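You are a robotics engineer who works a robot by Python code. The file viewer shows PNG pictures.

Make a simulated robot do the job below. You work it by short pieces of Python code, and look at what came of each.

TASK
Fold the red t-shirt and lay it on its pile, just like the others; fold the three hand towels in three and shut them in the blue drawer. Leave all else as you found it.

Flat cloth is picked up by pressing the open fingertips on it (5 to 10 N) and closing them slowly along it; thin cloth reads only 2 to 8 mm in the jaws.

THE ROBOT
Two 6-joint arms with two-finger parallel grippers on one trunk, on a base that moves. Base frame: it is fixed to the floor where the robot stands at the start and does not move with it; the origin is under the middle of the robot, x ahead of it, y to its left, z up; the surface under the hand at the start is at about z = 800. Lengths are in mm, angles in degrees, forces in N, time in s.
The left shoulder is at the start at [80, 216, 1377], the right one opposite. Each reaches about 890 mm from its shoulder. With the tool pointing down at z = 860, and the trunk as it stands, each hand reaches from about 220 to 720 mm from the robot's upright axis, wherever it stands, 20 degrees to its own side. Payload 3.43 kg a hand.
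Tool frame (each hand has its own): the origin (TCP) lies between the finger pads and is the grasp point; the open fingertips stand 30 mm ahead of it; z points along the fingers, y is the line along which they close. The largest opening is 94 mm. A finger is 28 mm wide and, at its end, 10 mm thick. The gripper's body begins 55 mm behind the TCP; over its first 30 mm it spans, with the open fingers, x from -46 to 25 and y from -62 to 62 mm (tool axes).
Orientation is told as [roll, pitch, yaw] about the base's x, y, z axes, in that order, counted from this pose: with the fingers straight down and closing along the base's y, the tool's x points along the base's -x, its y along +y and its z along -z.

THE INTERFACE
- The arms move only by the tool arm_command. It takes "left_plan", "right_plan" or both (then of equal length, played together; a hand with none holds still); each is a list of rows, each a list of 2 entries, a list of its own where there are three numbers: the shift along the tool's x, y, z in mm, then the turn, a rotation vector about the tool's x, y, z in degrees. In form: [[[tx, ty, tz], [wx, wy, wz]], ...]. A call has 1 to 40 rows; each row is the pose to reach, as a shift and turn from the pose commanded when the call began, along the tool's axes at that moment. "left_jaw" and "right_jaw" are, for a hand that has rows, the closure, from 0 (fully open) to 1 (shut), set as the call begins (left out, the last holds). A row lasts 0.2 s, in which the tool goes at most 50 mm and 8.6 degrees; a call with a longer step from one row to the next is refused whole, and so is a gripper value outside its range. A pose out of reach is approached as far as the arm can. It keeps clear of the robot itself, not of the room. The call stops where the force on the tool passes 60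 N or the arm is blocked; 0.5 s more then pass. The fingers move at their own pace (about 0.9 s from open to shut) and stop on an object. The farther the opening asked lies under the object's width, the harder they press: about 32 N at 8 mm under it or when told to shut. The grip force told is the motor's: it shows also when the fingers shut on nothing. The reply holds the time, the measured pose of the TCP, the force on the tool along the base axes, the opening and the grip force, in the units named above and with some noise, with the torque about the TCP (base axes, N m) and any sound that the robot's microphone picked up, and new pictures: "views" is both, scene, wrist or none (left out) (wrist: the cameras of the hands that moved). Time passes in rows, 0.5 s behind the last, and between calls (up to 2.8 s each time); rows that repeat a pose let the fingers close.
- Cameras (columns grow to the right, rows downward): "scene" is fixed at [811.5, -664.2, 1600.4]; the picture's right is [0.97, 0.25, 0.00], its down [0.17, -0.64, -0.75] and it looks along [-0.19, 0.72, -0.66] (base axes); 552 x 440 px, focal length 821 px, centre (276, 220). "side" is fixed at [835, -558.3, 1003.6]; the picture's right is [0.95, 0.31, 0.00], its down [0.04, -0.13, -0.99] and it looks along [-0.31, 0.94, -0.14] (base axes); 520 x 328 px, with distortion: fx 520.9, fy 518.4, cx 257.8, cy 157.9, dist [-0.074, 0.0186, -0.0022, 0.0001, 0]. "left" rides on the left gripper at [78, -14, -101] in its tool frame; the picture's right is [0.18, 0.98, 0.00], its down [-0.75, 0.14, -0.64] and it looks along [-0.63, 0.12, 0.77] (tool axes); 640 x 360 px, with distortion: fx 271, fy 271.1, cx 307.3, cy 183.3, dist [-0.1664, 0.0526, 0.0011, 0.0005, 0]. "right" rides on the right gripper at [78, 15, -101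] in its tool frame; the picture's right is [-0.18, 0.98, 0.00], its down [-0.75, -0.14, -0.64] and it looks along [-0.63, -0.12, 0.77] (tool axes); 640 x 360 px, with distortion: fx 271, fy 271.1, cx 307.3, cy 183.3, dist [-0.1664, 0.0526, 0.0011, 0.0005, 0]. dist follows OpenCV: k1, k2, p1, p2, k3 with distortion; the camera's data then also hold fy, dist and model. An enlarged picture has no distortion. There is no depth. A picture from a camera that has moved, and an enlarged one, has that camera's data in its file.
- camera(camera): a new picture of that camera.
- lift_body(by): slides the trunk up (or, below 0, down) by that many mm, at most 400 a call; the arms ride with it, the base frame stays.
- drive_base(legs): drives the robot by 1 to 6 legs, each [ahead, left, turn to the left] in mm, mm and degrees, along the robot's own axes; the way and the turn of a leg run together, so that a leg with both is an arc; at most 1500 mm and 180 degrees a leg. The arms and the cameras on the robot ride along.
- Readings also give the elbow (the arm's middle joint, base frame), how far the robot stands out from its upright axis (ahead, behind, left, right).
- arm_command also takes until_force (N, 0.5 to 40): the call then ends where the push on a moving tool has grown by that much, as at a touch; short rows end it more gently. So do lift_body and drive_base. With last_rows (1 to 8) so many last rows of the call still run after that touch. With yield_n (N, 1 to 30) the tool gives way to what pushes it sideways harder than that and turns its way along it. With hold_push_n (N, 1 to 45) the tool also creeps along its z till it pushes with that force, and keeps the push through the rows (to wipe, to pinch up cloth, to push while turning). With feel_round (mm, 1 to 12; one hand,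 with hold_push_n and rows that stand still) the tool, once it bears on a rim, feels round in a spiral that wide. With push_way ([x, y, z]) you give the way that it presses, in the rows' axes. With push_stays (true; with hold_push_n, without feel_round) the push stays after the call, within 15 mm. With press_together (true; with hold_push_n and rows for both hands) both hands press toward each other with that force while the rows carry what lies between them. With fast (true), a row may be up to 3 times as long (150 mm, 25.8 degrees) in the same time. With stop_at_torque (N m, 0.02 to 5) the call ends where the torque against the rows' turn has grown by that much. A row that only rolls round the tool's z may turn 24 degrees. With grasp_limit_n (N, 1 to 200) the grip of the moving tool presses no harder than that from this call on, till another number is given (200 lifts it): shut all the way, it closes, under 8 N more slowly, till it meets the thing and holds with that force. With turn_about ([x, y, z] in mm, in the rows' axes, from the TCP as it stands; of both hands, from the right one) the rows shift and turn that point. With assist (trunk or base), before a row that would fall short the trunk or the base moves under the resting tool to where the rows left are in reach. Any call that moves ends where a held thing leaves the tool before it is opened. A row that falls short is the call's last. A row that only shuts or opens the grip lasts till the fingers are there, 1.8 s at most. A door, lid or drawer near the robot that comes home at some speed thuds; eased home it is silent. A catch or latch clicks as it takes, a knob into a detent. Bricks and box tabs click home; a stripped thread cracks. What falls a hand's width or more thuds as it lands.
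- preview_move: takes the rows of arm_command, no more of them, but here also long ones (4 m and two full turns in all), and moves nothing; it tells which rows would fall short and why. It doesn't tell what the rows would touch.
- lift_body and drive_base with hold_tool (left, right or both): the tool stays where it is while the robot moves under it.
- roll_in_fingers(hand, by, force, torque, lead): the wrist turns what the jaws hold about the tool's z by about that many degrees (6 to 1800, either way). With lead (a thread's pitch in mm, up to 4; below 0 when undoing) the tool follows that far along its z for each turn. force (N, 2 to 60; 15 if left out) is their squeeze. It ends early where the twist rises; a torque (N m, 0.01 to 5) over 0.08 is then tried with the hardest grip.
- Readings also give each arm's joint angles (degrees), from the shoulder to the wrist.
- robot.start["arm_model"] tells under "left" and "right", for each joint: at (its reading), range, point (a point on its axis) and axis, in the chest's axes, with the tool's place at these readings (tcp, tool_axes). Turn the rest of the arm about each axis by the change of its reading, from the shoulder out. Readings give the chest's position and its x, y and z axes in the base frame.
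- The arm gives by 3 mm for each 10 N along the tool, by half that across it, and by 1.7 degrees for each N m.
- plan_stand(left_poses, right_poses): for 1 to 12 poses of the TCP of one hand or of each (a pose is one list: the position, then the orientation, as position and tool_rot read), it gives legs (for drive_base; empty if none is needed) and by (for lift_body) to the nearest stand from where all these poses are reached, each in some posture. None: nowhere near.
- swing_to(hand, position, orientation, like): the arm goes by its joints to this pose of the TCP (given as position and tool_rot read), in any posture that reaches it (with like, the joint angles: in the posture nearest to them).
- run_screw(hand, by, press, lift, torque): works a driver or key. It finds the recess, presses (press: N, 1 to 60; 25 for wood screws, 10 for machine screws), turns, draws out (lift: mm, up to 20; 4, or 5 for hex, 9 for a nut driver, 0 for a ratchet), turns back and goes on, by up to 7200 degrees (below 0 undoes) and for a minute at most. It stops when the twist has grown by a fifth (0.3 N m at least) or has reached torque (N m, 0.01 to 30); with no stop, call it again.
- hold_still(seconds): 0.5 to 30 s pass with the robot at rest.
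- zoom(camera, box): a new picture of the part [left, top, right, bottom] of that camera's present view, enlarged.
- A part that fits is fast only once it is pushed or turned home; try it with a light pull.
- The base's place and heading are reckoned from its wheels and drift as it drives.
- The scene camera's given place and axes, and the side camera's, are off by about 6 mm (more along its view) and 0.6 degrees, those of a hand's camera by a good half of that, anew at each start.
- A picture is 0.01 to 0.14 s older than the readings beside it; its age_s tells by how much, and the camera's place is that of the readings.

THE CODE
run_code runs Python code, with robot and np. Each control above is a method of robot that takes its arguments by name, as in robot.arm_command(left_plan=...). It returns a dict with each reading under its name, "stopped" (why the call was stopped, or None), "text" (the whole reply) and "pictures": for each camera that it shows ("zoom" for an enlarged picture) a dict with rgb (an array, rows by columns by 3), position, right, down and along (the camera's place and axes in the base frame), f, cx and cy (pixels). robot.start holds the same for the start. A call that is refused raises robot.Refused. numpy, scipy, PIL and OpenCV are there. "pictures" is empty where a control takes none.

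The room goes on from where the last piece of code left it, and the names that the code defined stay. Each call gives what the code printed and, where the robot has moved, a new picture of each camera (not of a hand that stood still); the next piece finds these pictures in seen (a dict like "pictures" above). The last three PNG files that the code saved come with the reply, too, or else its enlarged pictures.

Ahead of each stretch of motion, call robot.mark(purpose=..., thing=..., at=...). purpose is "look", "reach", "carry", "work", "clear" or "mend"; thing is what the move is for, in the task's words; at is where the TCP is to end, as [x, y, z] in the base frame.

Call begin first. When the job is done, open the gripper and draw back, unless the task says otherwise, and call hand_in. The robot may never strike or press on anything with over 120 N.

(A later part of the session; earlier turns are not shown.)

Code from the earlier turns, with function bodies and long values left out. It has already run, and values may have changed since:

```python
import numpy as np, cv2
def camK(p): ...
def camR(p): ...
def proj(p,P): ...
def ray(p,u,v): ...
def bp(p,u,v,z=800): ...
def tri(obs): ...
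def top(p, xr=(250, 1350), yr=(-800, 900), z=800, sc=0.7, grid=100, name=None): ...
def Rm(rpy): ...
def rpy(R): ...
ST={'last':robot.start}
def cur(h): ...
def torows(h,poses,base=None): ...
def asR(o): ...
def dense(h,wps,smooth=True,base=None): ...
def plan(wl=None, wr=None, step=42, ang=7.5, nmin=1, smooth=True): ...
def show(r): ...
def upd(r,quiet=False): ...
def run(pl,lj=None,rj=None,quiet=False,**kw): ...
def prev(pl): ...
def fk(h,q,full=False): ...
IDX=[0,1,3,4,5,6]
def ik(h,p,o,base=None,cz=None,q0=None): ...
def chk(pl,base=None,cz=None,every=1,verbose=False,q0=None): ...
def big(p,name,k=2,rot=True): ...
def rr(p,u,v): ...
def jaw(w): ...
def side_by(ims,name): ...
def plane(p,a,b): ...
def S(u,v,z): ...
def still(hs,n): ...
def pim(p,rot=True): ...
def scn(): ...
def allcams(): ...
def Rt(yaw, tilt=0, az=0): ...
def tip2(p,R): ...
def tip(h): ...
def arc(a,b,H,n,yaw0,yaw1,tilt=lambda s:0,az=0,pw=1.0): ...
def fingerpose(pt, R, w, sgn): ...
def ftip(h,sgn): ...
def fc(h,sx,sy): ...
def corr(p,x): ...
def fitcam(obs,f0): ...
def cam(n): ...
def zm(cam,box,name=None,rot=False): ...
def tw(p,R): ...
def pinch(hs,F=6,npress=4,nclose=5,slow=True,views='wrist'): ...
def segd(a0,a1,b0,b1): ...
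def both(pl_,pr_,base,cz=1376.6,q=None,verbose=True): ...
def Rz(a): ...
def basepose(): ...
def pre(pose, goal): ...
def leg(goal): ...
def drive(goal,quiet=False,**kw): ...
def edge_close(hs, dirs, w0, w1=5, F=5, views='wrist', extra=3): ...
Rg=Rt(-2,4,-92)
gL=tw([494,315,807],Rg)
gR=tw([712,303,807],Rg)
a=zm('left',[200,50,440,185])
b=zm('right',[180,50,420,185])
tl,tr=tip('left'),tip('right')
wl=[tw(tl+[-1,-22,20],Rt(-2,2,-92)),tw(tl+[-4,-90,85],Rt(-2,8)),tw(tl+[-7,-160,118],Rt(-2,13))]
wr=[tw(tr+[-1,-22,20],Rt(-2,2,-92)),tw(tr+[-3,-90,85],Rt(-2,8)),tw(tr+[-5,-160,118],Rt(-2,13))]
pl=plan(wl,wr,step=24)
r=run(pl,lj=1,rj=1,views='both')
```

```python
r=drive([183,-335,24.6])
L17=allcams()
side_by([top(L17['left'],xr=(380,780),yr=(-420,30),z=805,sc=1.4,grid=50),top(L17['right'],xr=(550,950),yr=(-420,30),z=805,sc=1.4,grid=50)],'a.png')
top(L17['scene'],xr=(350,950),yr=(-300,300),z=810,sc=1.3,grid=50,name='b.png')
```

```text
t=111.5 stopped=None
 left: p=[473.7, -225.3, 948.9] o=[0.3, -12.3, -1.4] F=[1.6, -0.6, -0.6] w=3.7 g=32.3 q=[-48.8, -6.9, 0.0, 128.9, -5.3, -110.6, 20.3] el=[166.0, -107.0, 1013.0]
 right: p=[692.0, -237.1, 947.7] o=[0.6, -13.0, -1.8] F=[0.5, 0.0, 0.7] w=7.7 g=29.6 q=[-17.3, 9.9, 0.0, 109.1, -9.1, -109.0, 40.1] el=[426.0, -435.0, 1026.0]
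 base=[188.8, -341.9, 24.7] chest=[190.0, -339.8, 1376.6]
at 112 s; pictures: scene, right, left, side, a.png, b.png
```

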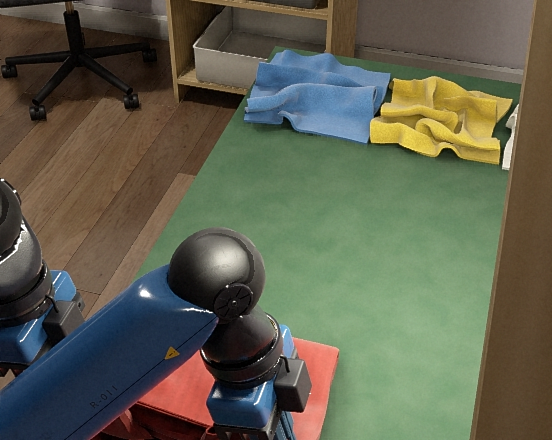

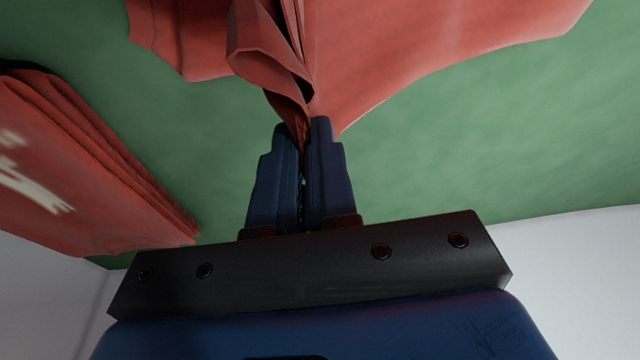

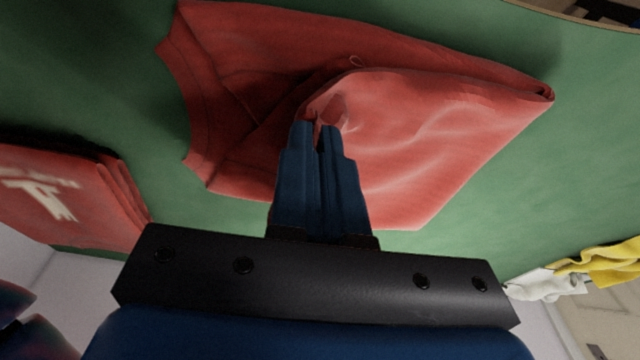

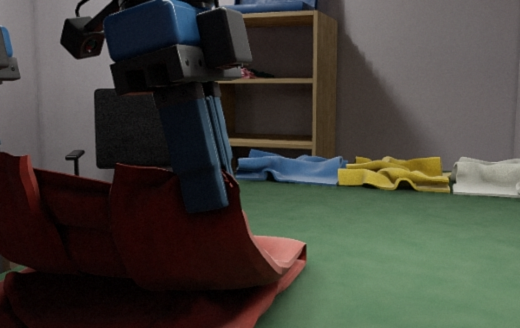

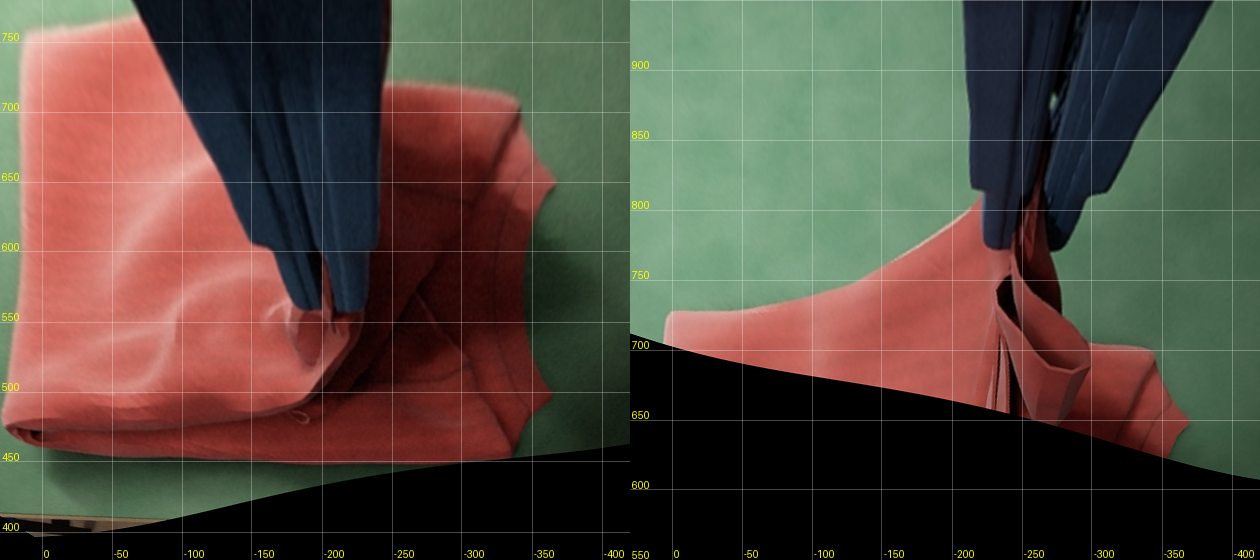

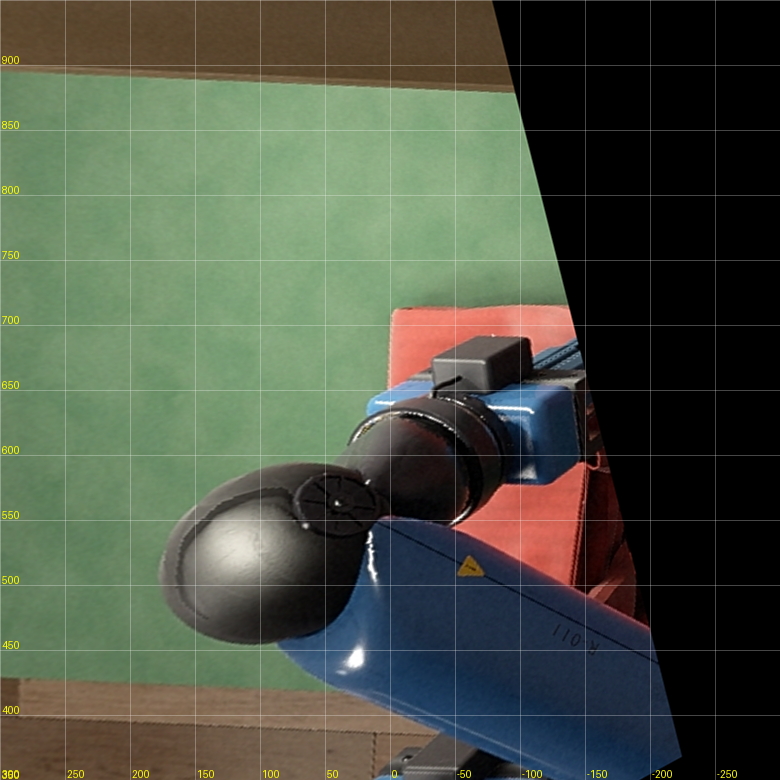

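```python
wl=[tw([474,-262,895],Rt(-2,8)),tw([468,-293,860],Rt(-2,3)),tw([466,-307,828],Rt(-2))]
wr=[tw([694,-274,895],Rt(-2,8)),tw([691,-305,860],Rt(-2,3)),tw([690,-318,828],Rt(-2))]
pl=plan(wl,wr,step=18); chk(pl)
r=run(pl,views='both')
L17=allcams()
side_by([top(L17['left'],xr=(380,780),yr=(-420,30),z=808,sc=1.4,grid=50),top(L17['right'],xr=(550,950),yr=(-420,30),z=808,sc=1.4,grid=50)],'a.png')
top(L17['scene'],xr=(350,950),yr=(-300,300),z=815,sc=1.3,grid=50,name='b.png')
```

```text
left n 8 bad [] qmin [ -58.   -6.    0.  105.   -5. -111.   22.] qmax [ -50.    0.    0.  127.    0. -105.   31.] el zmin 1012
right n 8 bad [] qmin [ -15.    5.    0.   99.   -8. -109.   31.] qmax [  -4.    9.    0.  109.   -0. -105.   39.] el zmin 1019
t=113.8 stopped=None
 left: p=[466.6, -306.2, 857.7] o=[0.0, -0.1, -2.1] F=[0.7, 0.7, 2.5] w=3.7 g=32.5 q=[-58.6, 0.1, 0.0, 105.3, -0.1, -105.3, 31.7] el=[203.0, -130.0, 1014.0]
 right: p=[689.7, -317.3, 857.9] o=[-0.1, -0.1, -2.2] F=[-1.4, 1.9, 1.3] w=7.7 g=29.7 q=[-3.9, 4.7, 0.0, 100.0, -0.1, -104.6, 30.8] el=[411.0, -469.0, 1019.0]
 base=[188.8, -341.8, 24.7] chest=[190.3, -338.8, 1376.6] {"left joints allow a turn about the tool's z of": [200.0, -70.0], "right joints allow a turn about the tool's z of": [140.0, -200.0]}
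at 114 s; pictures: scene, right, left, side, a.png, b.png
```

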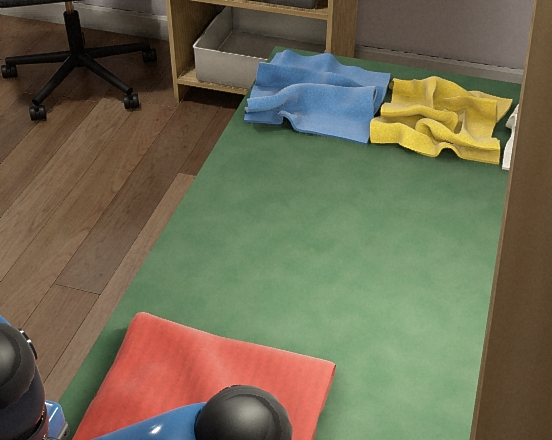

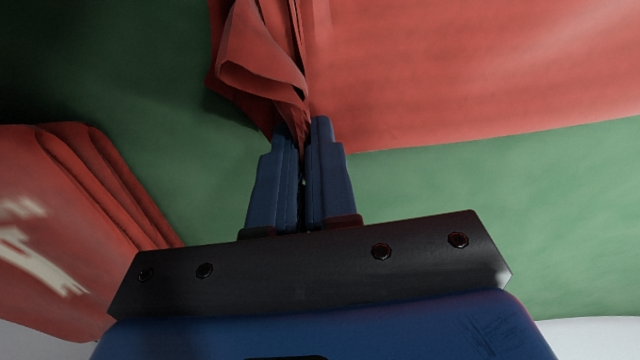

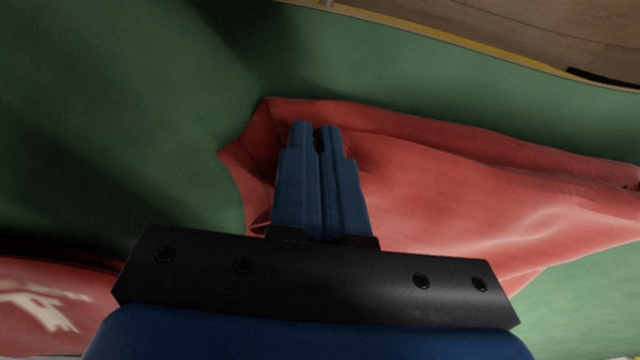

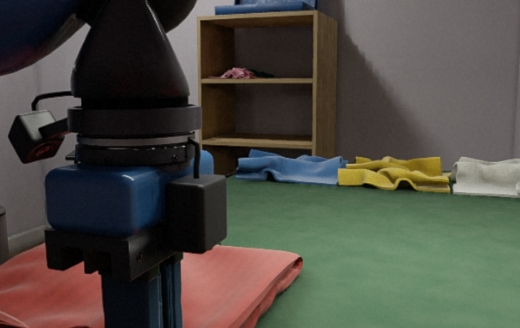

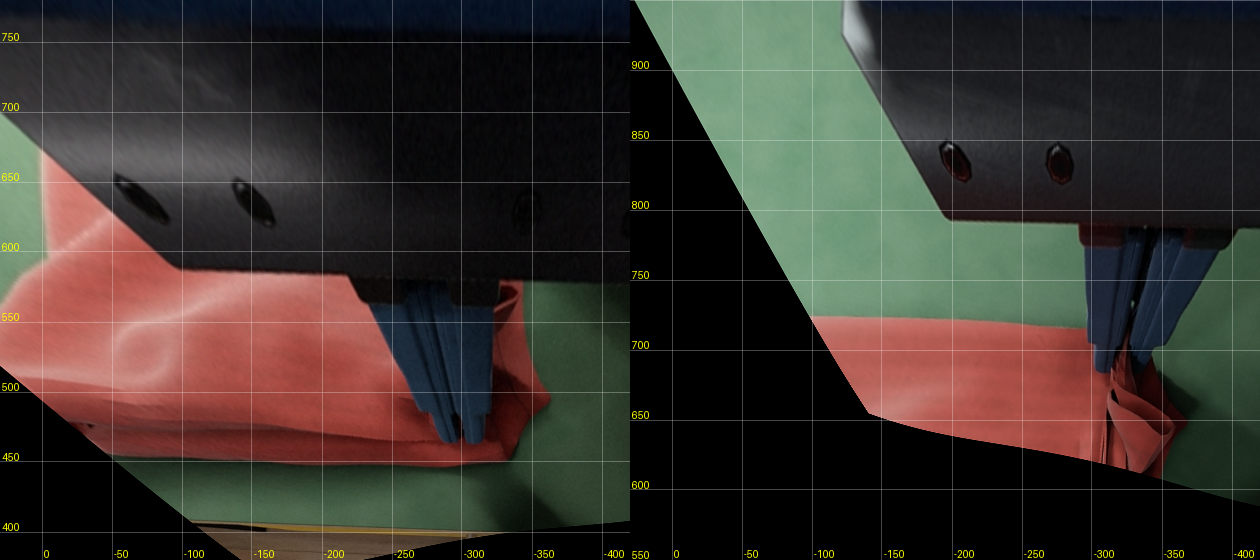

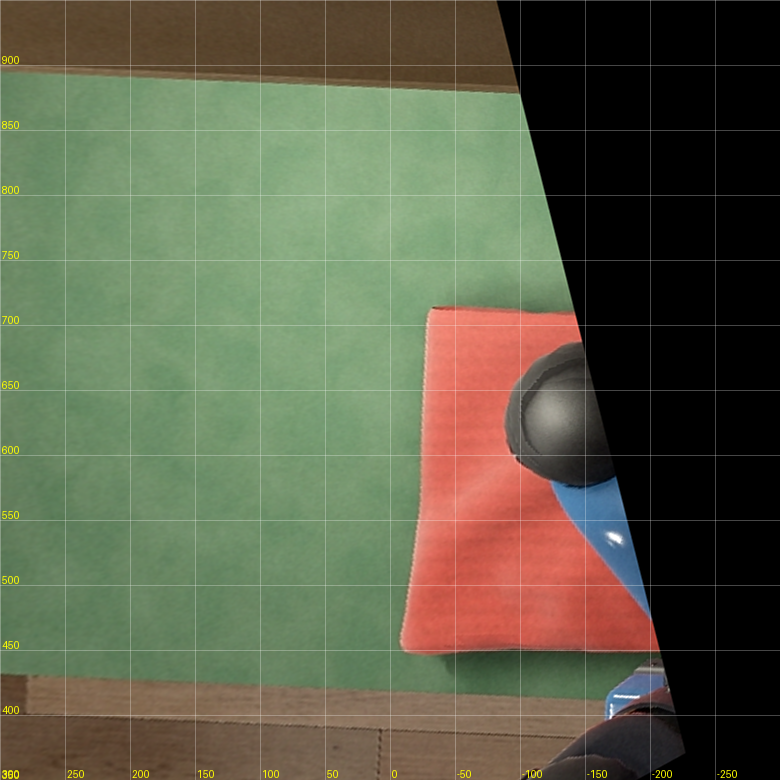

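```python
tl,tr=tip('left'),tip('right'); o=Rt(-2)
pl={'left':[tw(tl+d,o) for d in ([0,-4,-2],[0,-9,-5],[-1,-22,-7],[-1,-36,-6],[-1,-48,6],[0,-48,28],[2,-30,48])],
    'right':[tw(tr+d,o) for d in ([0,-1,-2],[0,-6,-5],[-1,-20,-7],[-1,-34,-6],[-1,-46,6],[0,-46,28],[1,-28,48])]}
robot.mark(purpose='clear',thing='let go of the hem of the red t-shirt',at=list(pl['right'][-1][0]))
r=run(pl,lj=jaw(24),rj=jaw(28),views='wrist')
L18=allcams()
side_by([top(L18['left'],xr=(380,780),yr=(-420,30),z=812,sc=1.4,grid=50),top(L18['right'],xr=(550,950),yr=(-420,30),z=812,sc=1.4,grid=50)],'a.png')
```

```text
t=115.3 stopped=None
 left: p=[465.7, -316.7, 852.6] o=[0.1, -0.1, -2.1] F=[-0.4, 1.1, -0.1] w=23.6 g=0.1 q=[-60.0, 0.9, 0.0, 103.5, -0.1, -104.3, 33.2] el=[207.0, -134.0, 1015.0]
 right: p=[688.9, -337.2, 851.4] o=[0.0, -0.2, -1.7] F=[1.5, 1.5, -0.2] w=27.5 g=0.1 q=[-1.2, 3.1, 0.0, 100.7, -0.1, -103.7, 27.7] el=[403.0, -476.0, 1017.0]
 base=[188.8, -341.9, 24.7] chest=[189.7, -338.8, 1376.6] {'left hand out of reach, approached as far as the arm can': "row 3 (row 3: the arm would meet the robot's body; short by 12.0 mm and 0.0 degrees)", "left joints allow a turn about the tool's z of": [200.0, -70.0], "right joints allow a turn about the tool's z of": [140.0, -200.0]}
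at 116 s; pictures: scene, right, left, side, a.png
```

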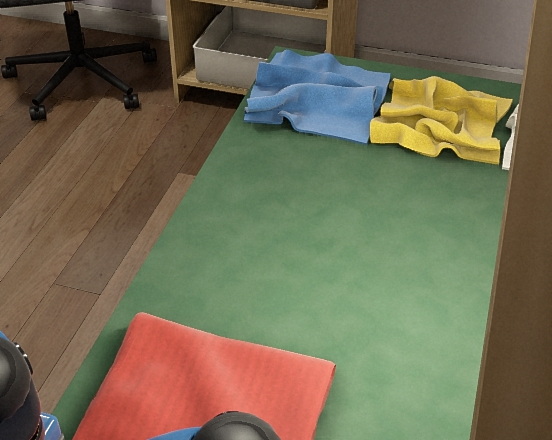

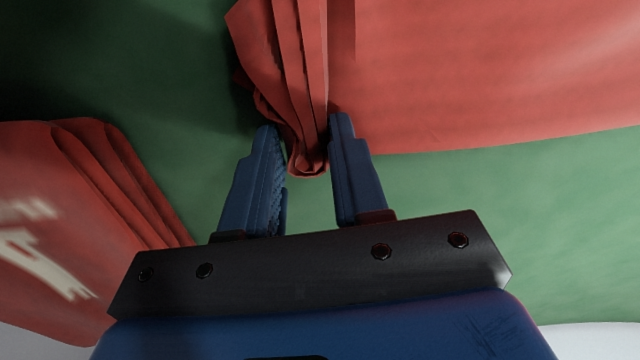

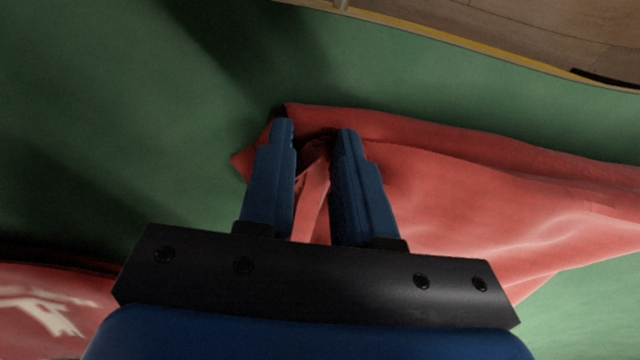

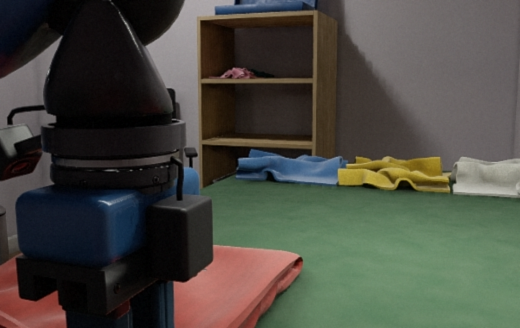

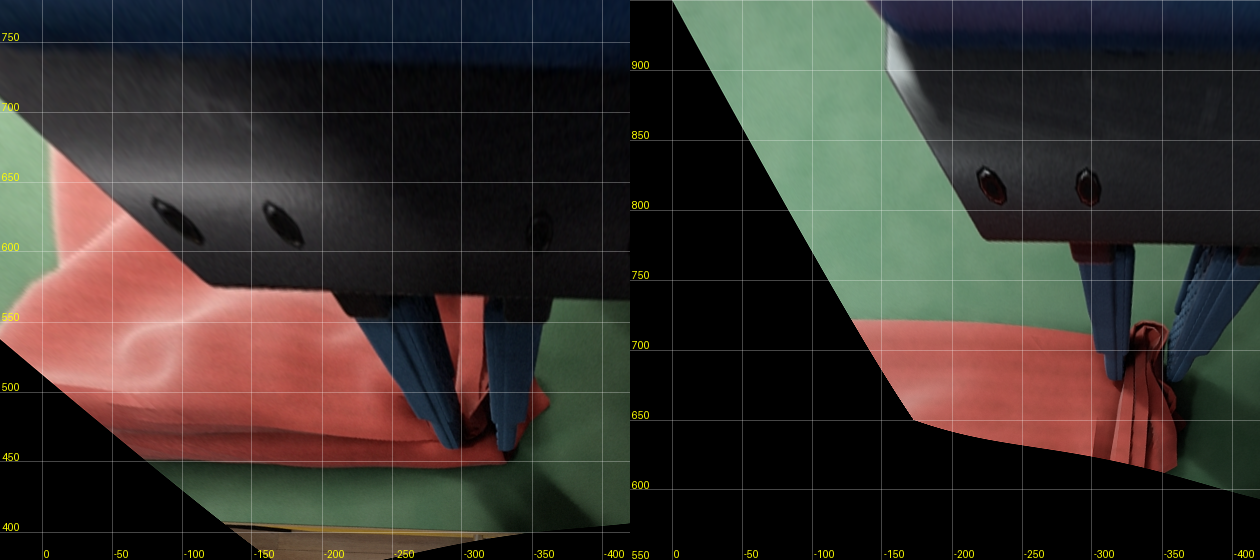

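```python
tl,tr=tip('left'),tip('right'); o=Rt(-2)
pl={'left':[tw(tl+d,Rt(-2,t,-92)) for d,t in (([0,-14,-2],4),([0,-28,-1],8),([0,-40,8],11),([0,-40,30],11),([2,-15,50],6))],
    'right':[tw(tr+d,o) for d in ([0,-13,-1],[0,-26,0],[0,-36,10],[0,-34,32],[1,-8,52])]}
r=prev(pl)
```

```text
left hand would fall short: row 4, 5 (row 4: the arm would meet the robot's body; short by 11.0 mm and 0.0 degrees; the last pose is in reach with the trunk moved by 50.0 mm; with assist the robot looks for a place from which the rows are in reach)
at 116 s; pictures: scene, side
```

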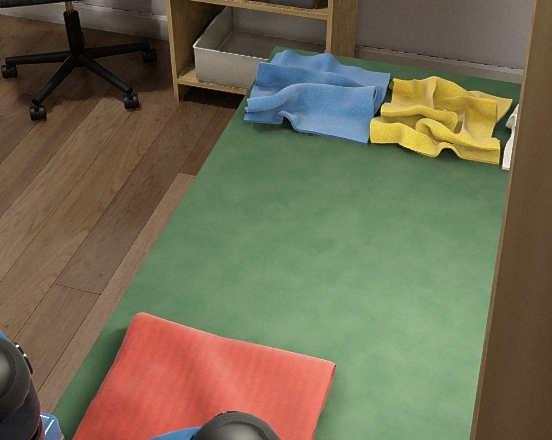

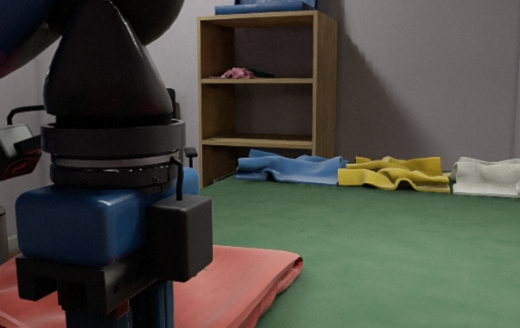

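```python
pl={'left':[tw(tl+d,Rt(-2,t,-92)) for d,t in (([0,-14,-2],5),([0,-28,-1],10),([0,-38,8],16),([0,-32,30],19),([2,0,50],13))],
    'right':[tw(tr+d,o) for d in ([0,-13,-1],[0,-26,0],[0,-36,10],[0,-34,32],[1,-12,52])]}
rest=[(s) for s in np.linspace(0,1,9)[1:]]
a0,b0=pl['left'][-1],pl['right'][-1]
for s in rest:
    pl['left'].append(tw((tl+[2,0,50])*(1-s)+np.array([472,-45,872])*s,Rt(-2,13*(1-s),-92)))
    pl['right'].append(tw((tr+[1,-12,52])*(1-s)+np.array([692,-50,872])*s,o))
r=robot.preview_move(**{h+'_plan':torows(h,ps) for h,ps in pl.items()}); print(r['text'])
if r['text'].startswith('every'):
    robot.mark(purpose='reach',thing='fold of the red t-shirt',at=list(pl['right'][-1][0]))
    r=run(pl,lj=jaw(40),rj=jaw(40),views='both')
    L18=allcams()
    side_by([top(L18['left'],xr=(380,780),yr=(-400,50),z=815,sc=1.4,grid=50),top(L18['right'],xr=(550,950),yr=(-400,50),z=815,sc=1.4,grid=50)],'a.png')
    zd=zm('side',[0,130,314,328],'c.png')
```

```text
every row is in reach
t=119.2 stopped=None
 left: p=[471.3, -44.6, 902.0] o=[-0.2, 0.3, -2.0] F=[2.0, 0.3, 1.3] w=39.8 g=0.0 q=[-12.4, -5.5, 0.0, 119.3, 0.2, -114.2, -14.3] el=[174.1, -109.0, 1012.0]
 right: p=[692.7, -50.6, 902.0] o=[-0.1, 0.3, -2.2] F=[0.0, 0.7, 0.8] w=39.6 g=0.1 q=[-28.1, 36.6, 0.0, 59.9, 0.2, -96.8, 55.1] el=[501.0, -305.0, 1108.0]
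 base=[188.7, -341.8, 24.7] chest=[189.7, -339.3, 1376.6] {"left joints allow a turn about the tool's z of": [150.0, -180.0], "right joints allow a turn about the tool's z of": [110.0, -220.0]}
at 119 s; pictures: scene, right, left, side, a.png, c.png
```

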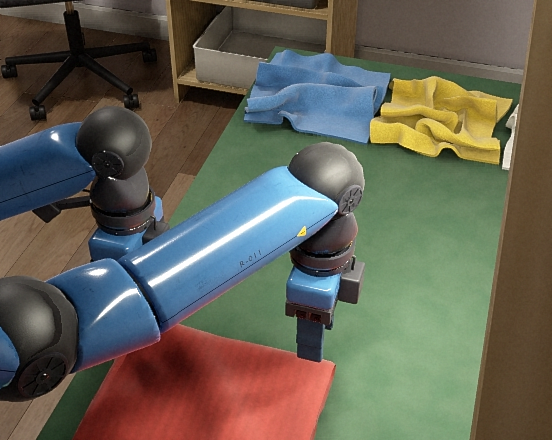

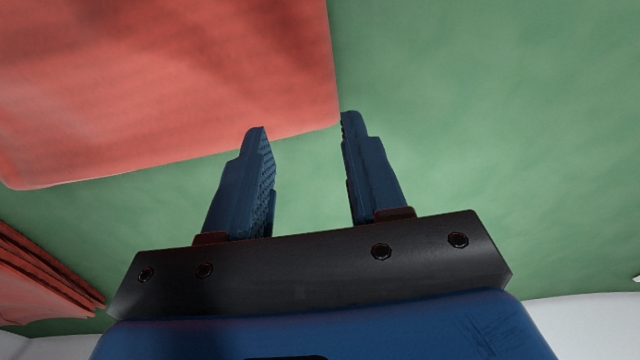

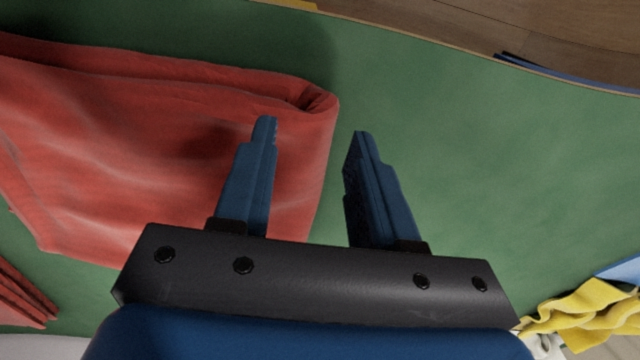

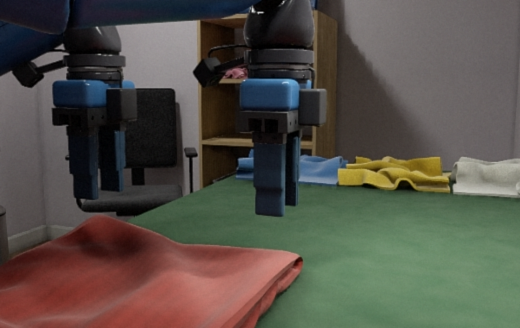

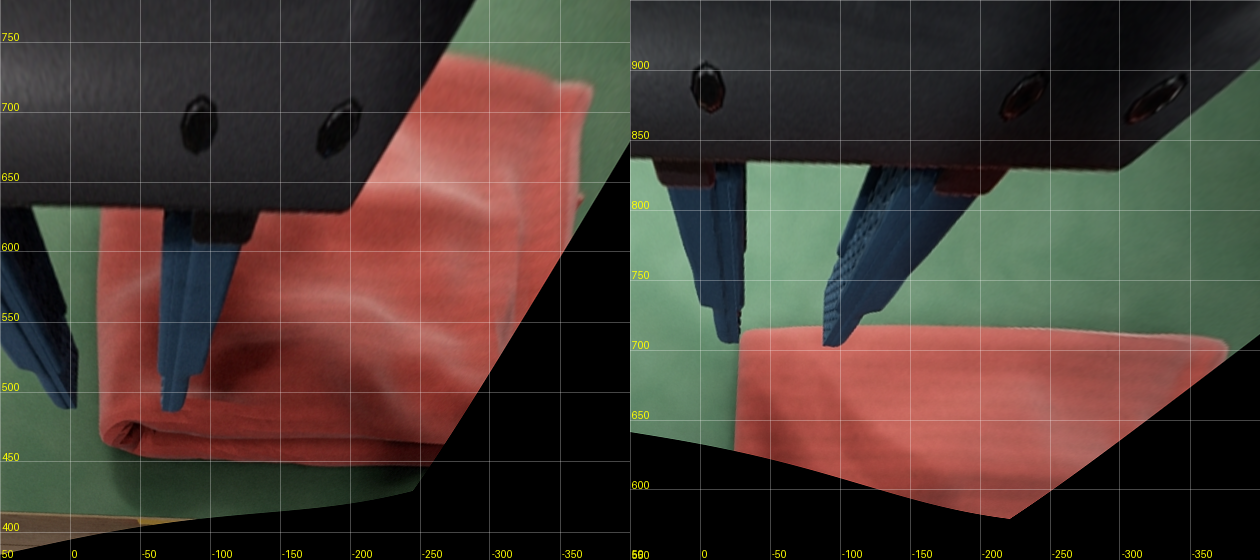

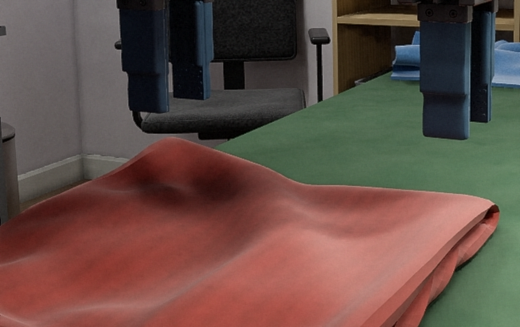

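```python
Rg=Rt(-2,8,-92)
gL=tw([473,-41,810],Rg); gR=tw([694,-48,809],Rg)
robot.mark(purpose='reach',thing='fold of the red t-shirt',at=list(gR[0]))
run(plan([(gL[0]+[0,0,38],Rg),gL],[(gR[0]+[0,0,38],Rg),gR],step=16),lj=jaw(53),rj=jaw(53),quiet=True)
robot.mark(purpose='work',thing='pinch the fold of the red t-shirt',at=list(gR[0]+[0,-22,-3]))
r=run(still(['left','right'],6),hold_push_n=6.5,views='wrist')
a=zm('left',[200,50,440,185]); b=zm('right',[180,50,420,185]); side_by([pim(a),pim(b)],'a.png')
```

```text
t=122.3 stopped=None
 left: p=[473.3, -37.9, 835.2] o=[-7.9, -0.2, -1.7] F=[-0.1, 0.4, 5.7] w=52.7 g=0.3 q=[-6.5, -6.0, 0.0, 107.2, 7.8, -103.7, -18.4] el=[171.0, -110.0, 1013.0]
 right: p=[694.1, -43.4, 835.3] o=[-7.9, -0.1, -1.8] F=[-1.5, 1.6, 4.3] w=52.7 g=0.1 q=[-30.0, 53.8, 0.0, 14.0, -4.6, -74.4, 58.1] el=[534.0, -244.0, 1193.0]
 base=[188.8, -341.8, 24.7] chest=[189.3, -338.9, 1376.6] {"left joints allow a turn about the tool's z of": [150.0, -190.0], "right joints allow a turn about the tool's z of": [110.0, -230.0]}
at 122 s; pictures: scene, right, left, side, a.png
```

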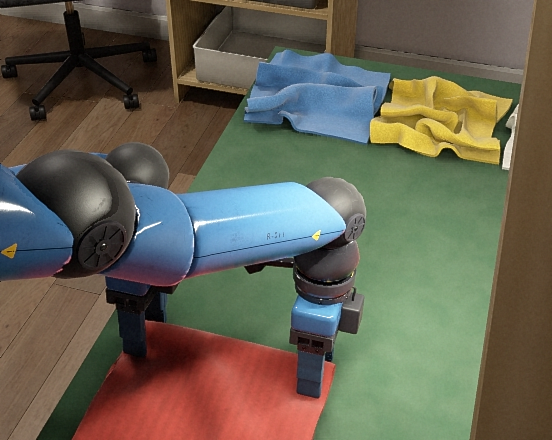

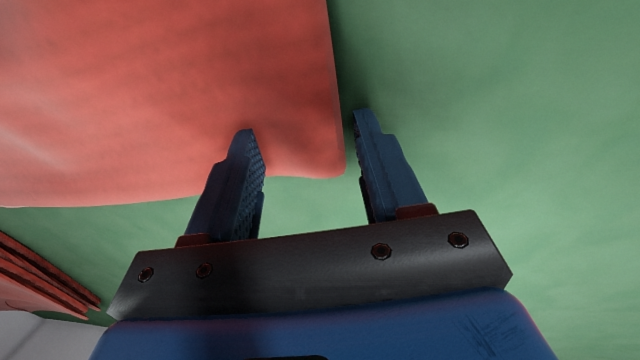

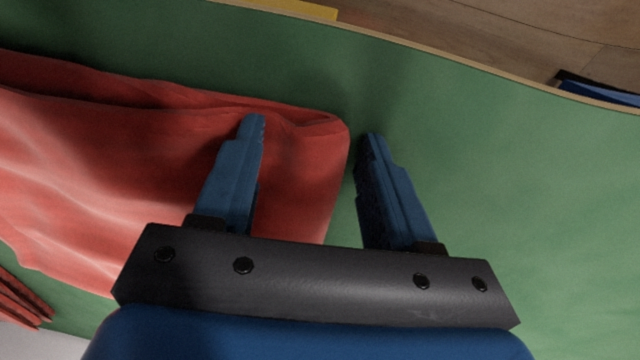

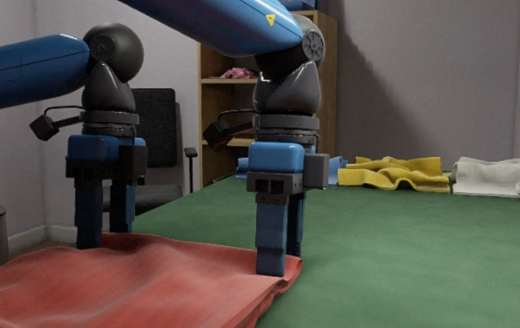

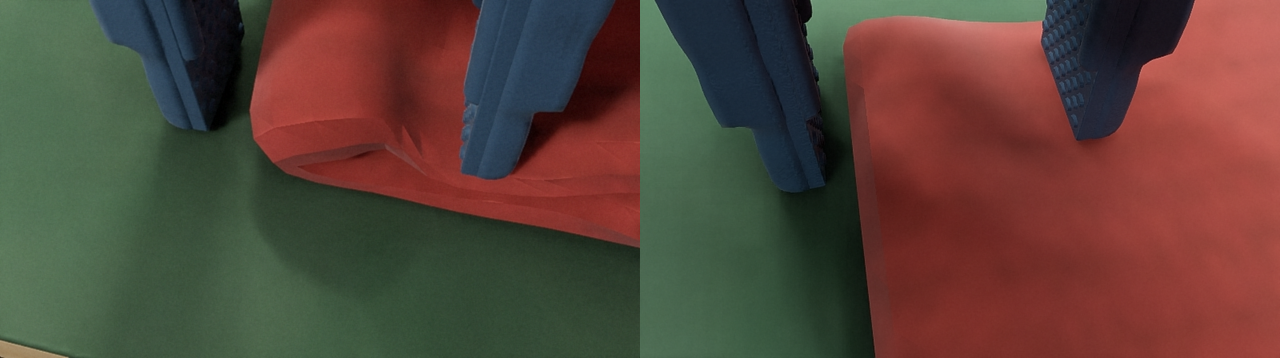

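```python
r=edge_close(['left','right'],{'left':[0,-1,0.14],'right':[0,-1,0.14]},53,11,F=6,extra=4)
a=zm('left',[200,50,440,185]); b=zm('right',[180,50,420,185]); side_by([pim(a),pim(b)],'a.png')
zd=zm('side',[40,160,310,328],'c.png')
```

```text
t=124.1 stopped=None
 left: p=[472.7, -49.7, 839.0] o=[-8.3, -0.1, -1.7] F=[-1.4, -1.6, 8.7] w=7.7 g=31.0 q=[-8.2, -6.3, 0.0, 108.1, 8.2, -104.3, -16.5] el=[169.0, -110.0, 1013.0]
 right: p=[693.8, -43.4, 837.5] o=[-7.6, -0.1, -1.7] F=[-1.5, 1.4, 6.5] w=7.5 g=28.5 q=[-30.0, 51.5, 0.0, 19.2, -4.3, -77.1, 57.6] el=[530.0, -250.0, 1180.0]
 base=[188.7, -341.8, 24.7] chest=[188.2, -339.8, 1376.6] {'right hand out of reach, approached as far as the arm can': 'row 1 (row 1: the arm is stretched; short by 10.0 mm and 0.0 degrees)', "left joints allow a turn about the tool's z of": [150.0, -180.0], "right joints allow a turn about the tool's z of": [110.0, -230.0]}
at 125 s; pictures: scene, right, left, side, a.png, c.png
```

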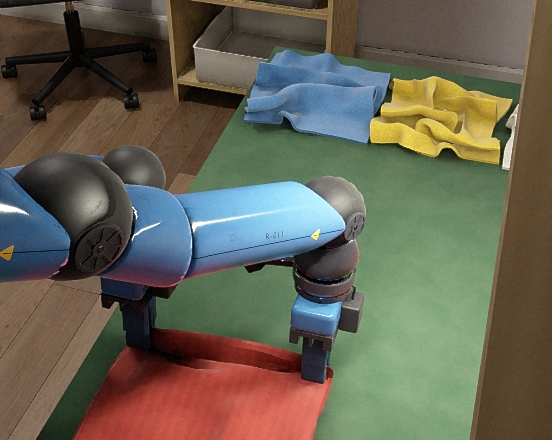

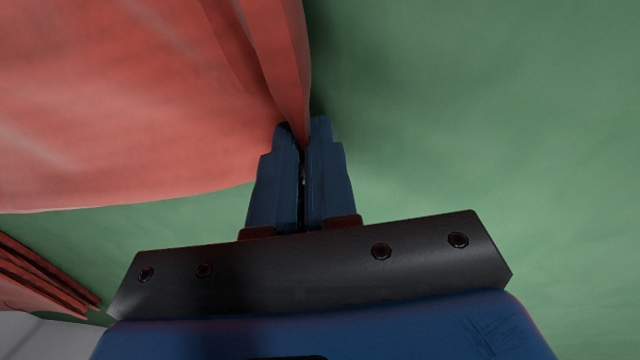

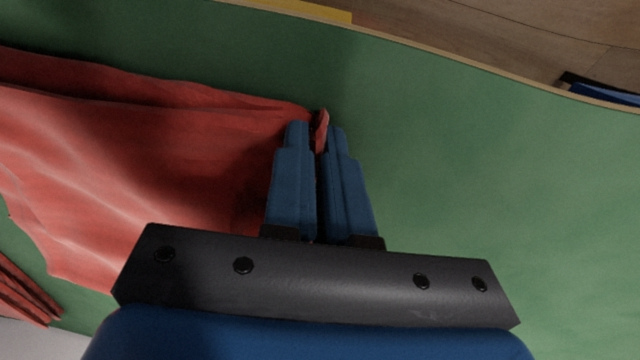

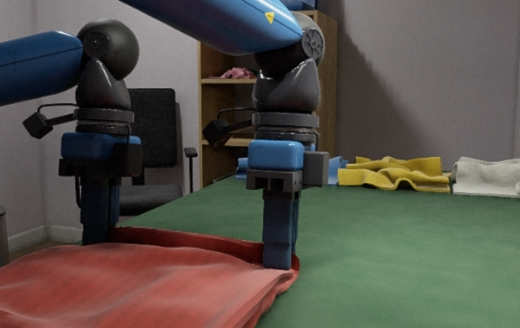

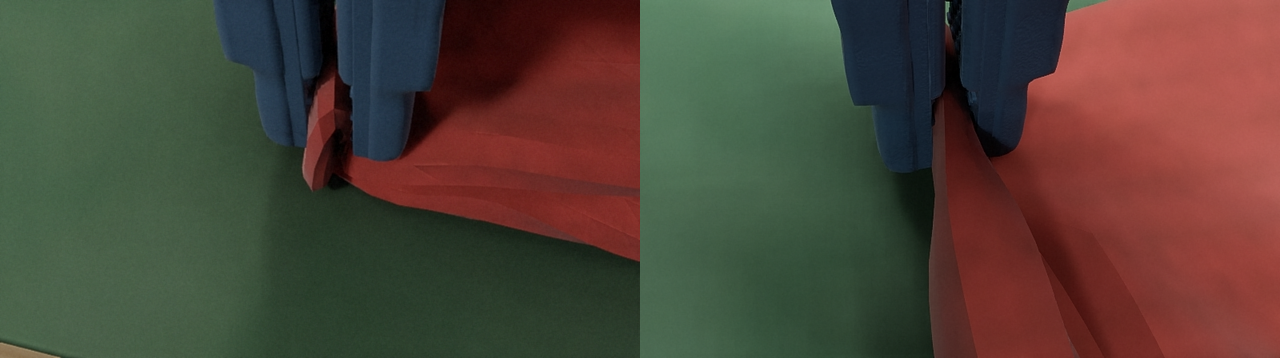

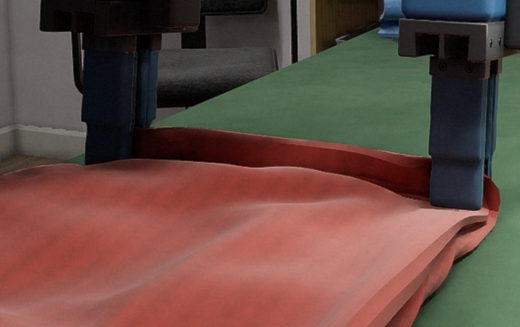

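```python
tl,tr=tip('left'),tip('right'); print(tl,tr,np.linalg.norm(tl-tr))
DH=np.linalg.norm(tl-tr)/2
def pair(C,psi,tau,d=None):
    d=DH if d is None else d
    e=np.array([np.cos(np.radians(psi)),np.sin(np.radians(psi)),0]); R=Rt(psi,tau,psi+90); C=np.array(C,float)
    return tw(C-d*e,R),tw(C+d*e,R)
def pairplan(keys,**kw):
    ps=[pair(*k) for k in keys]; return plan([p[0] for p in ps],[p[1] for p in ps],**kw)
def chk2(pl,base=None,cz=1376.6,every=2):
    base=[round(float(v),1) for v in basepose()] if base is None else base
    q=None
    for i in list(range(0,len(pl['left']),every))+[len(pl['left'])-1]:
        q,el,er,d=both(pl['left'][i],pl['right'][i],base,cz,q,verbose=False)
        print(i,np.round(pl['left'][i][0]),'err',round(el),round(er),'gap',round(d),np.round(q[0][IDX]),np.round(q[1][IDX]))
keys=[([584,-70,835],-1,-3),([590,-120,900],-4,18),([605,-185,990],-14,48),([640,-235,1100],-30,66),([700,-270,1175],-47,74),([755,-290,1185],-60,76)]
pl=pairplan(keys,step=36,ang=6.5); chk2(pl)
r=robot.preview_move(**{h+'_plan':torows(h,ps) for h,ps in pl.items()}); print(r['text'])
```

```text
[472.6 -54.  809.3] [693.7 -47.4 807.8] 221.21665649371678
0 [473. -64. 862.] err 0 0 gap 143 [ -13.   -7.  113.    4. -107.  -11.] [-28.  37.  51.  -2. -91.  54.]
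2 [476. -97. 901.] err 0 0 gap 143 [ -27.   -6.  120.   -9. -113.   -3.] [-22.  25.  79.   5. -97.  50.]
4 [ 480. -127.  936.] err 17 0 gap 143 [ -40.   -5.  121.  -23. -115.    0.] [-15.  17.  96.  14. -97.  49.]
6 [ 484. -153.  966.] err 34 0 gap 143 [ -50.   -4.  120.  -36. -115.   -1.] [ -8.  10. 108.  23. -94.  48.]
8 [ 490. -174.  997.] err 46 0 gap 143 [ -57.   -2.  118.  -50. -115.   -5.] [  0.   4. 116.  33. -90.  46.]
10 [ 501. -190. 1041.] err 41 0 gap 143 [ -63.    2.  118.  -64. -115.  -16.] [  8.  -1. 125.  41. -86.  47.]
12 [ 522. -201. 1095.] err 14 0 gap 143 [ -67.    7.  119.  -75. -115.  -29.] [ 16.  -3. 133.  47. -84.  51.]
14 [ 556. -207. 1148.] err 0 0 gap 143 [ -67.   11.  122.  -78. -108.  -40.] [ 22.  -2. 139.  46. -81.  58.]
16 [ 609. -209. 1184.] err 0 0 gap 143 [-63.  14. 123. -72. -95. -47.] [ 25.  -1. 142.  41. -77.  65.]
18 [ 674. -209. 1192.] err 0 0 gap 143 [-55.  16. 120. -59. -81. -52.] [ 24.  -0. 142.  30. -71.  72.]
18 [ 674. -209. 1192.] err 0 0 gap 143 [-55.  16. 120. -59. -81. -52.] [ 24.  -0. 142.  30. -71.  72.]
left hand would fall short: row 5, 6, 7, 8, 9, 10, 11, 12, 13, 14, 15, 16, 17, 18, 19 (row 5: joint 5 at its end (1 is at the shoulder); short by 24.0 mm and 6.0 degrees; no clear posture reaches the last pose from here; it does with the base 0.0 mm ahead and -100.0 to the left and the trunk moved by -150.0; with assist the robot looks for a place from which the rows are in reach)
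at 128 s; pictures: scene, side
```

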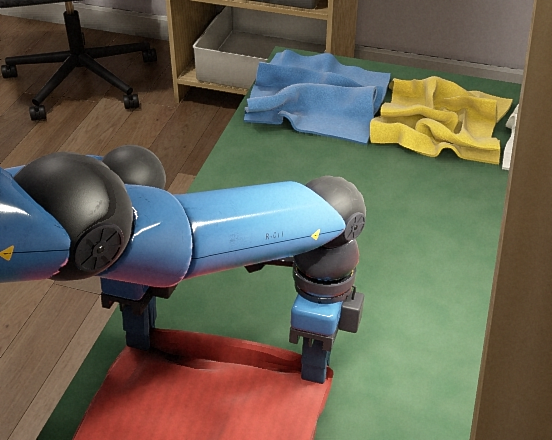

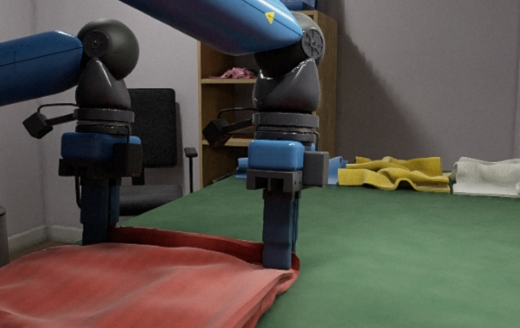

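```python
k1=[([584,-62,830],-1,-4),([586,-120,880],-2,0)]
pl1=pairplan(k1,step=22); chk2(pl1)
CZ=1376.6+120
save=ST['last']
def fake(pl,dz=0,base=None):
    d=dict(ST['last'])
    for h in pl:
        d[h+'_position']=list(pl[h][-1][0]+[0,0,dz]); d[h+'_tool_rot']=list(rpy(pl[h][-1][1]))
    ST['last']=d
fake(pl1,120)
k2=[([600,-150,1018],-16,6),([640,-190,1060],-34,28),([700,-245,1135],-50,56),([755,-290,1180],-60,74)]
pl2=pairplan(k2,step=36,ang=6.5); chk2(pl2,cz=CZ)
print('over pile')
for C,t in [([700,-600,1180],74),([985,-600,1175],76),([960,-600,1120],72),([800,-600,975],62),([650,-600,856],52)]:
    both(*pair(C,-91,t),[195,-385,-5],CZ)
ST['last']=save
```

```text
0 [473. -54. 853.] err 0 0 gap 143 [ -10.   -7.  111.    6. -106.  -14.] [-29.  42.  41.  -3. -87.  55.]
2 [474. -72. 878.] err 0 0 gap 143 [ -15.   -7.  116.    3. -110.  -10.] [-27.  34.  60.  -2. -96.  53.]
4 [ 475. -100.  901.] err 0 0 gap 143 [ -22.   -6.  120.    1. -114.   -4.] [ -24.   29.   73.   -1. -102.   51.]
5 [ 475. -116.  910.] err 1 0 gap 143 [ -25.   -6.  121.    0. -115.   -1.] [ -23.   27.   78.   -0. -105.   50.]
0 [ 482. -119. 1037.] err 5 0 gap 143 [ -27.   -5.  121.   -3. -115.   -6.] [ -20.   23.   85.    1. -106.   53.]
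2 [ 498. -125. 1053.] err 6 0 gap 143 [ -32.   -3.  121.  -10. -115.  -15.] [ -14.   16.   98.    5. -106.   59.]
4 [ 519. -132. 1069.] err 0 0 gap 143 [ -39.   -1.  121.  -20. -114.  -22.] [  -8.   10.  109.    9. -101.   62.]
6 [ 543. -141. 1089.] err 0 0 gap 143 [ -44.    1.  120.  -30. -110.  -29.] [ -1.   4. 117.  14. -94.  65.]
8 [ 568. -154. 1114.] err 0 0 gap 144 [ -49.    2.  120.  -39. -103.  -32.] [  5.  -2. 124.  18. -85.  65.]
10 [ 597. -170. 1142.] err 0 0 gap 143 [-53.   3. 118. -48. -95. -35.] [ 12.  -7. 129.  23. -75.  64.]
12 [ 632. -187. 1166.] err 0 0 gap 143 [-55.   5. 114. -55. -85. -36.] [ 18. -10. 130.  29. -64.  61.]
14 [ 675. -209. 1188.] err 0 0 gap 143 [-55.   7. 108. -61. -72. -34.] [ 23. -12. 128.  36. -51.  57.]
14 [ 675. -209. 1188.] err 0 0 gap 143 [-55.   7. 108. -61. -72. -34.] [ 23. -12. 128.  36. -51.  57.]
over pile
[195, -385, -5] err 0 0 gap 143 [-54.   3.   0. 113. -60. -71. -36.] [ 20. -16.   0. 132.  31. -48.  61.] elb [ 323. -227. 1137.] [ 199. -580. 1138.]
[195, -385, -5] err 0 0 gap 143 [-29.  35.   0.  63. -55. -39. -33.] [  6.  26.   0.  78.  20. -30.  70.] elb [ 492. -309. 1222.] [ 445. -645. 1188.]
[195, -385, -5] err 0 0 gap 143 [-30.  32.   0.  62. -56. -40. -30.] [  7.  22.   0.  78.  21. -30.  68.] elb [ 476. -304. 1208.] [ 422. -642. 1175.]
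[195, -385, -5] err 0 0 gap 143 [-41.  13.   0.  71. -57. -48. -20.] [ 12.  -1.   0.  88.  29. -30.  57.] elb [ 376. -262. 1152.] [ 288. -616. 1134.]
[195, -385, -5] err 0 0 gap 143 [-56.   5.   0.  67. -56. -55.  -3.] [ 21. -15.   0.  86.  43. -29.  35.] elb [ 325. -235. 1139.] [ 203. -581. 1137.]
at 128 s; pictures: none, as the robot has not moved
```

```python
k1=[([584,-62,830],-1,-4),([586,-122,872],-2,0)]
pl1=pairplan(k1,step=20)
robot.mark(purpose='carry',thing='folded red t-shirt to its pile',at=[640,-710,868])
r=run(pl1,lj=1,rj=1,quiet=True); print(r['stopped'],r['left_width'],r['right_width'])
r=upd(robot.lift_body(by=120))
k2=[([600,-150,1012],-17,7),([640,-190,1058],-34,29),([700,-245,1135],-50,56),([755,-290,1180],-60,74)]
pl2=pairplan(k2,step=30,ang=5.5)
r=robot.preview_move(**{h+'_plan':torows(h,ps) for h,ps in pl2.items()}); print(r['text'])
```

```text
None 7.5 7.0
t=131.7 stopped=None
 left: p=[475.8, -116.9, 1017.3] o=[0.2, 0.2, -2.2] F=[0.1, -0.7, -2.0] w=7.5 g=29.7 q=[-26.4, -6.2, 0.0, 119.3, -0.2, -113.2, -0.8] el=[169.0, -109.0, 1132.0]
 right: p=[696.9, -127.0, 1017.7] o=[-0.2, 0.2, -2.3] F=[-1.1, 0.6, -0.9] w=7.0 g=26.9 q=[-22.6, 25.8, 0.0, 77.4, 0.0, -103.5, 49.7] el=[482.0, -360.0, 1186.0]
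 base=[188.7, -341.8, 24.7] chest=[190.1, -338.4, 1496.3] 
every row is in reach
at 132 s; pictures: scene, right, left, side
```

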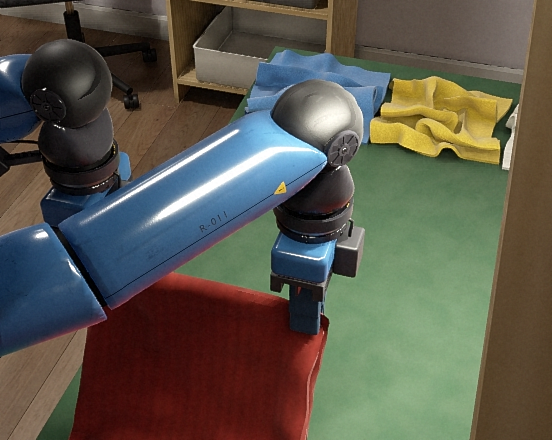

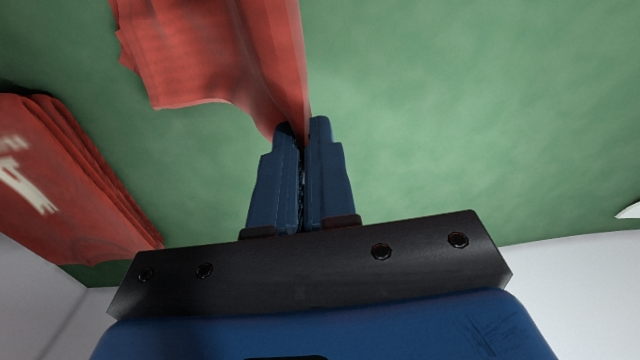

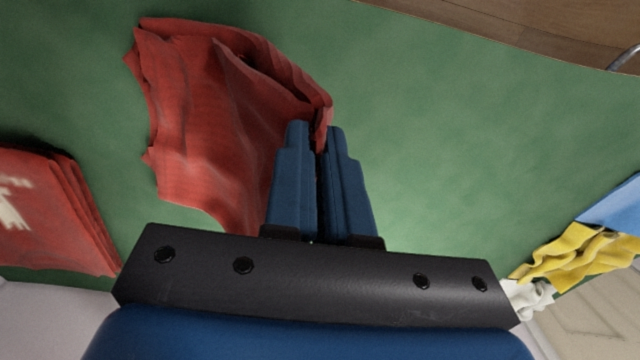

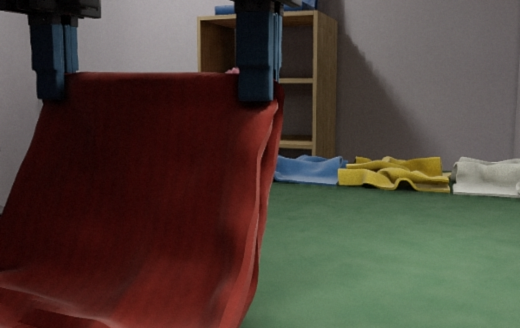

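```python
r=run(pl2,views='both')
L19=allcams(); big(L19['left'],'a.png'); big(L19['right'],'b.png')
```

```text
t=136.5 stopped=None
 left: p=[673.6, -209.6, 1189.9] o=[74.3, -0.1, -60.3] F=[-2.9, -2.0, -2.2] w=7.1 g=28.6 q=[-55.8, 7.3, 0.0, 108.3, -61.9, -72.1, -34.2] el=[243.0, -152.0, 1142.0]
 right: p=[784.9, -400.3, 1189.8] o=[74.0, -0.2, -60.1] F=[-1.3, 0.0, -3.7] w=6.5 g=25.9 q=[24.3, -11.8, 0.0, 129.0, 36.9, -51.7, 56.1] el=[315.0, -501.0, 1134.0]
 base=[188.8, -341.8, 24.7] chest=[189.7, -338.4, 1496.3] {"left joints allow a turn about the tool's z of": [130.0, -200.0], "right joints allow a turn about the tool's z of": [110.0, -220.0]}
at 137 s; pictures: scene, right, left, side, a.png, b.png
```

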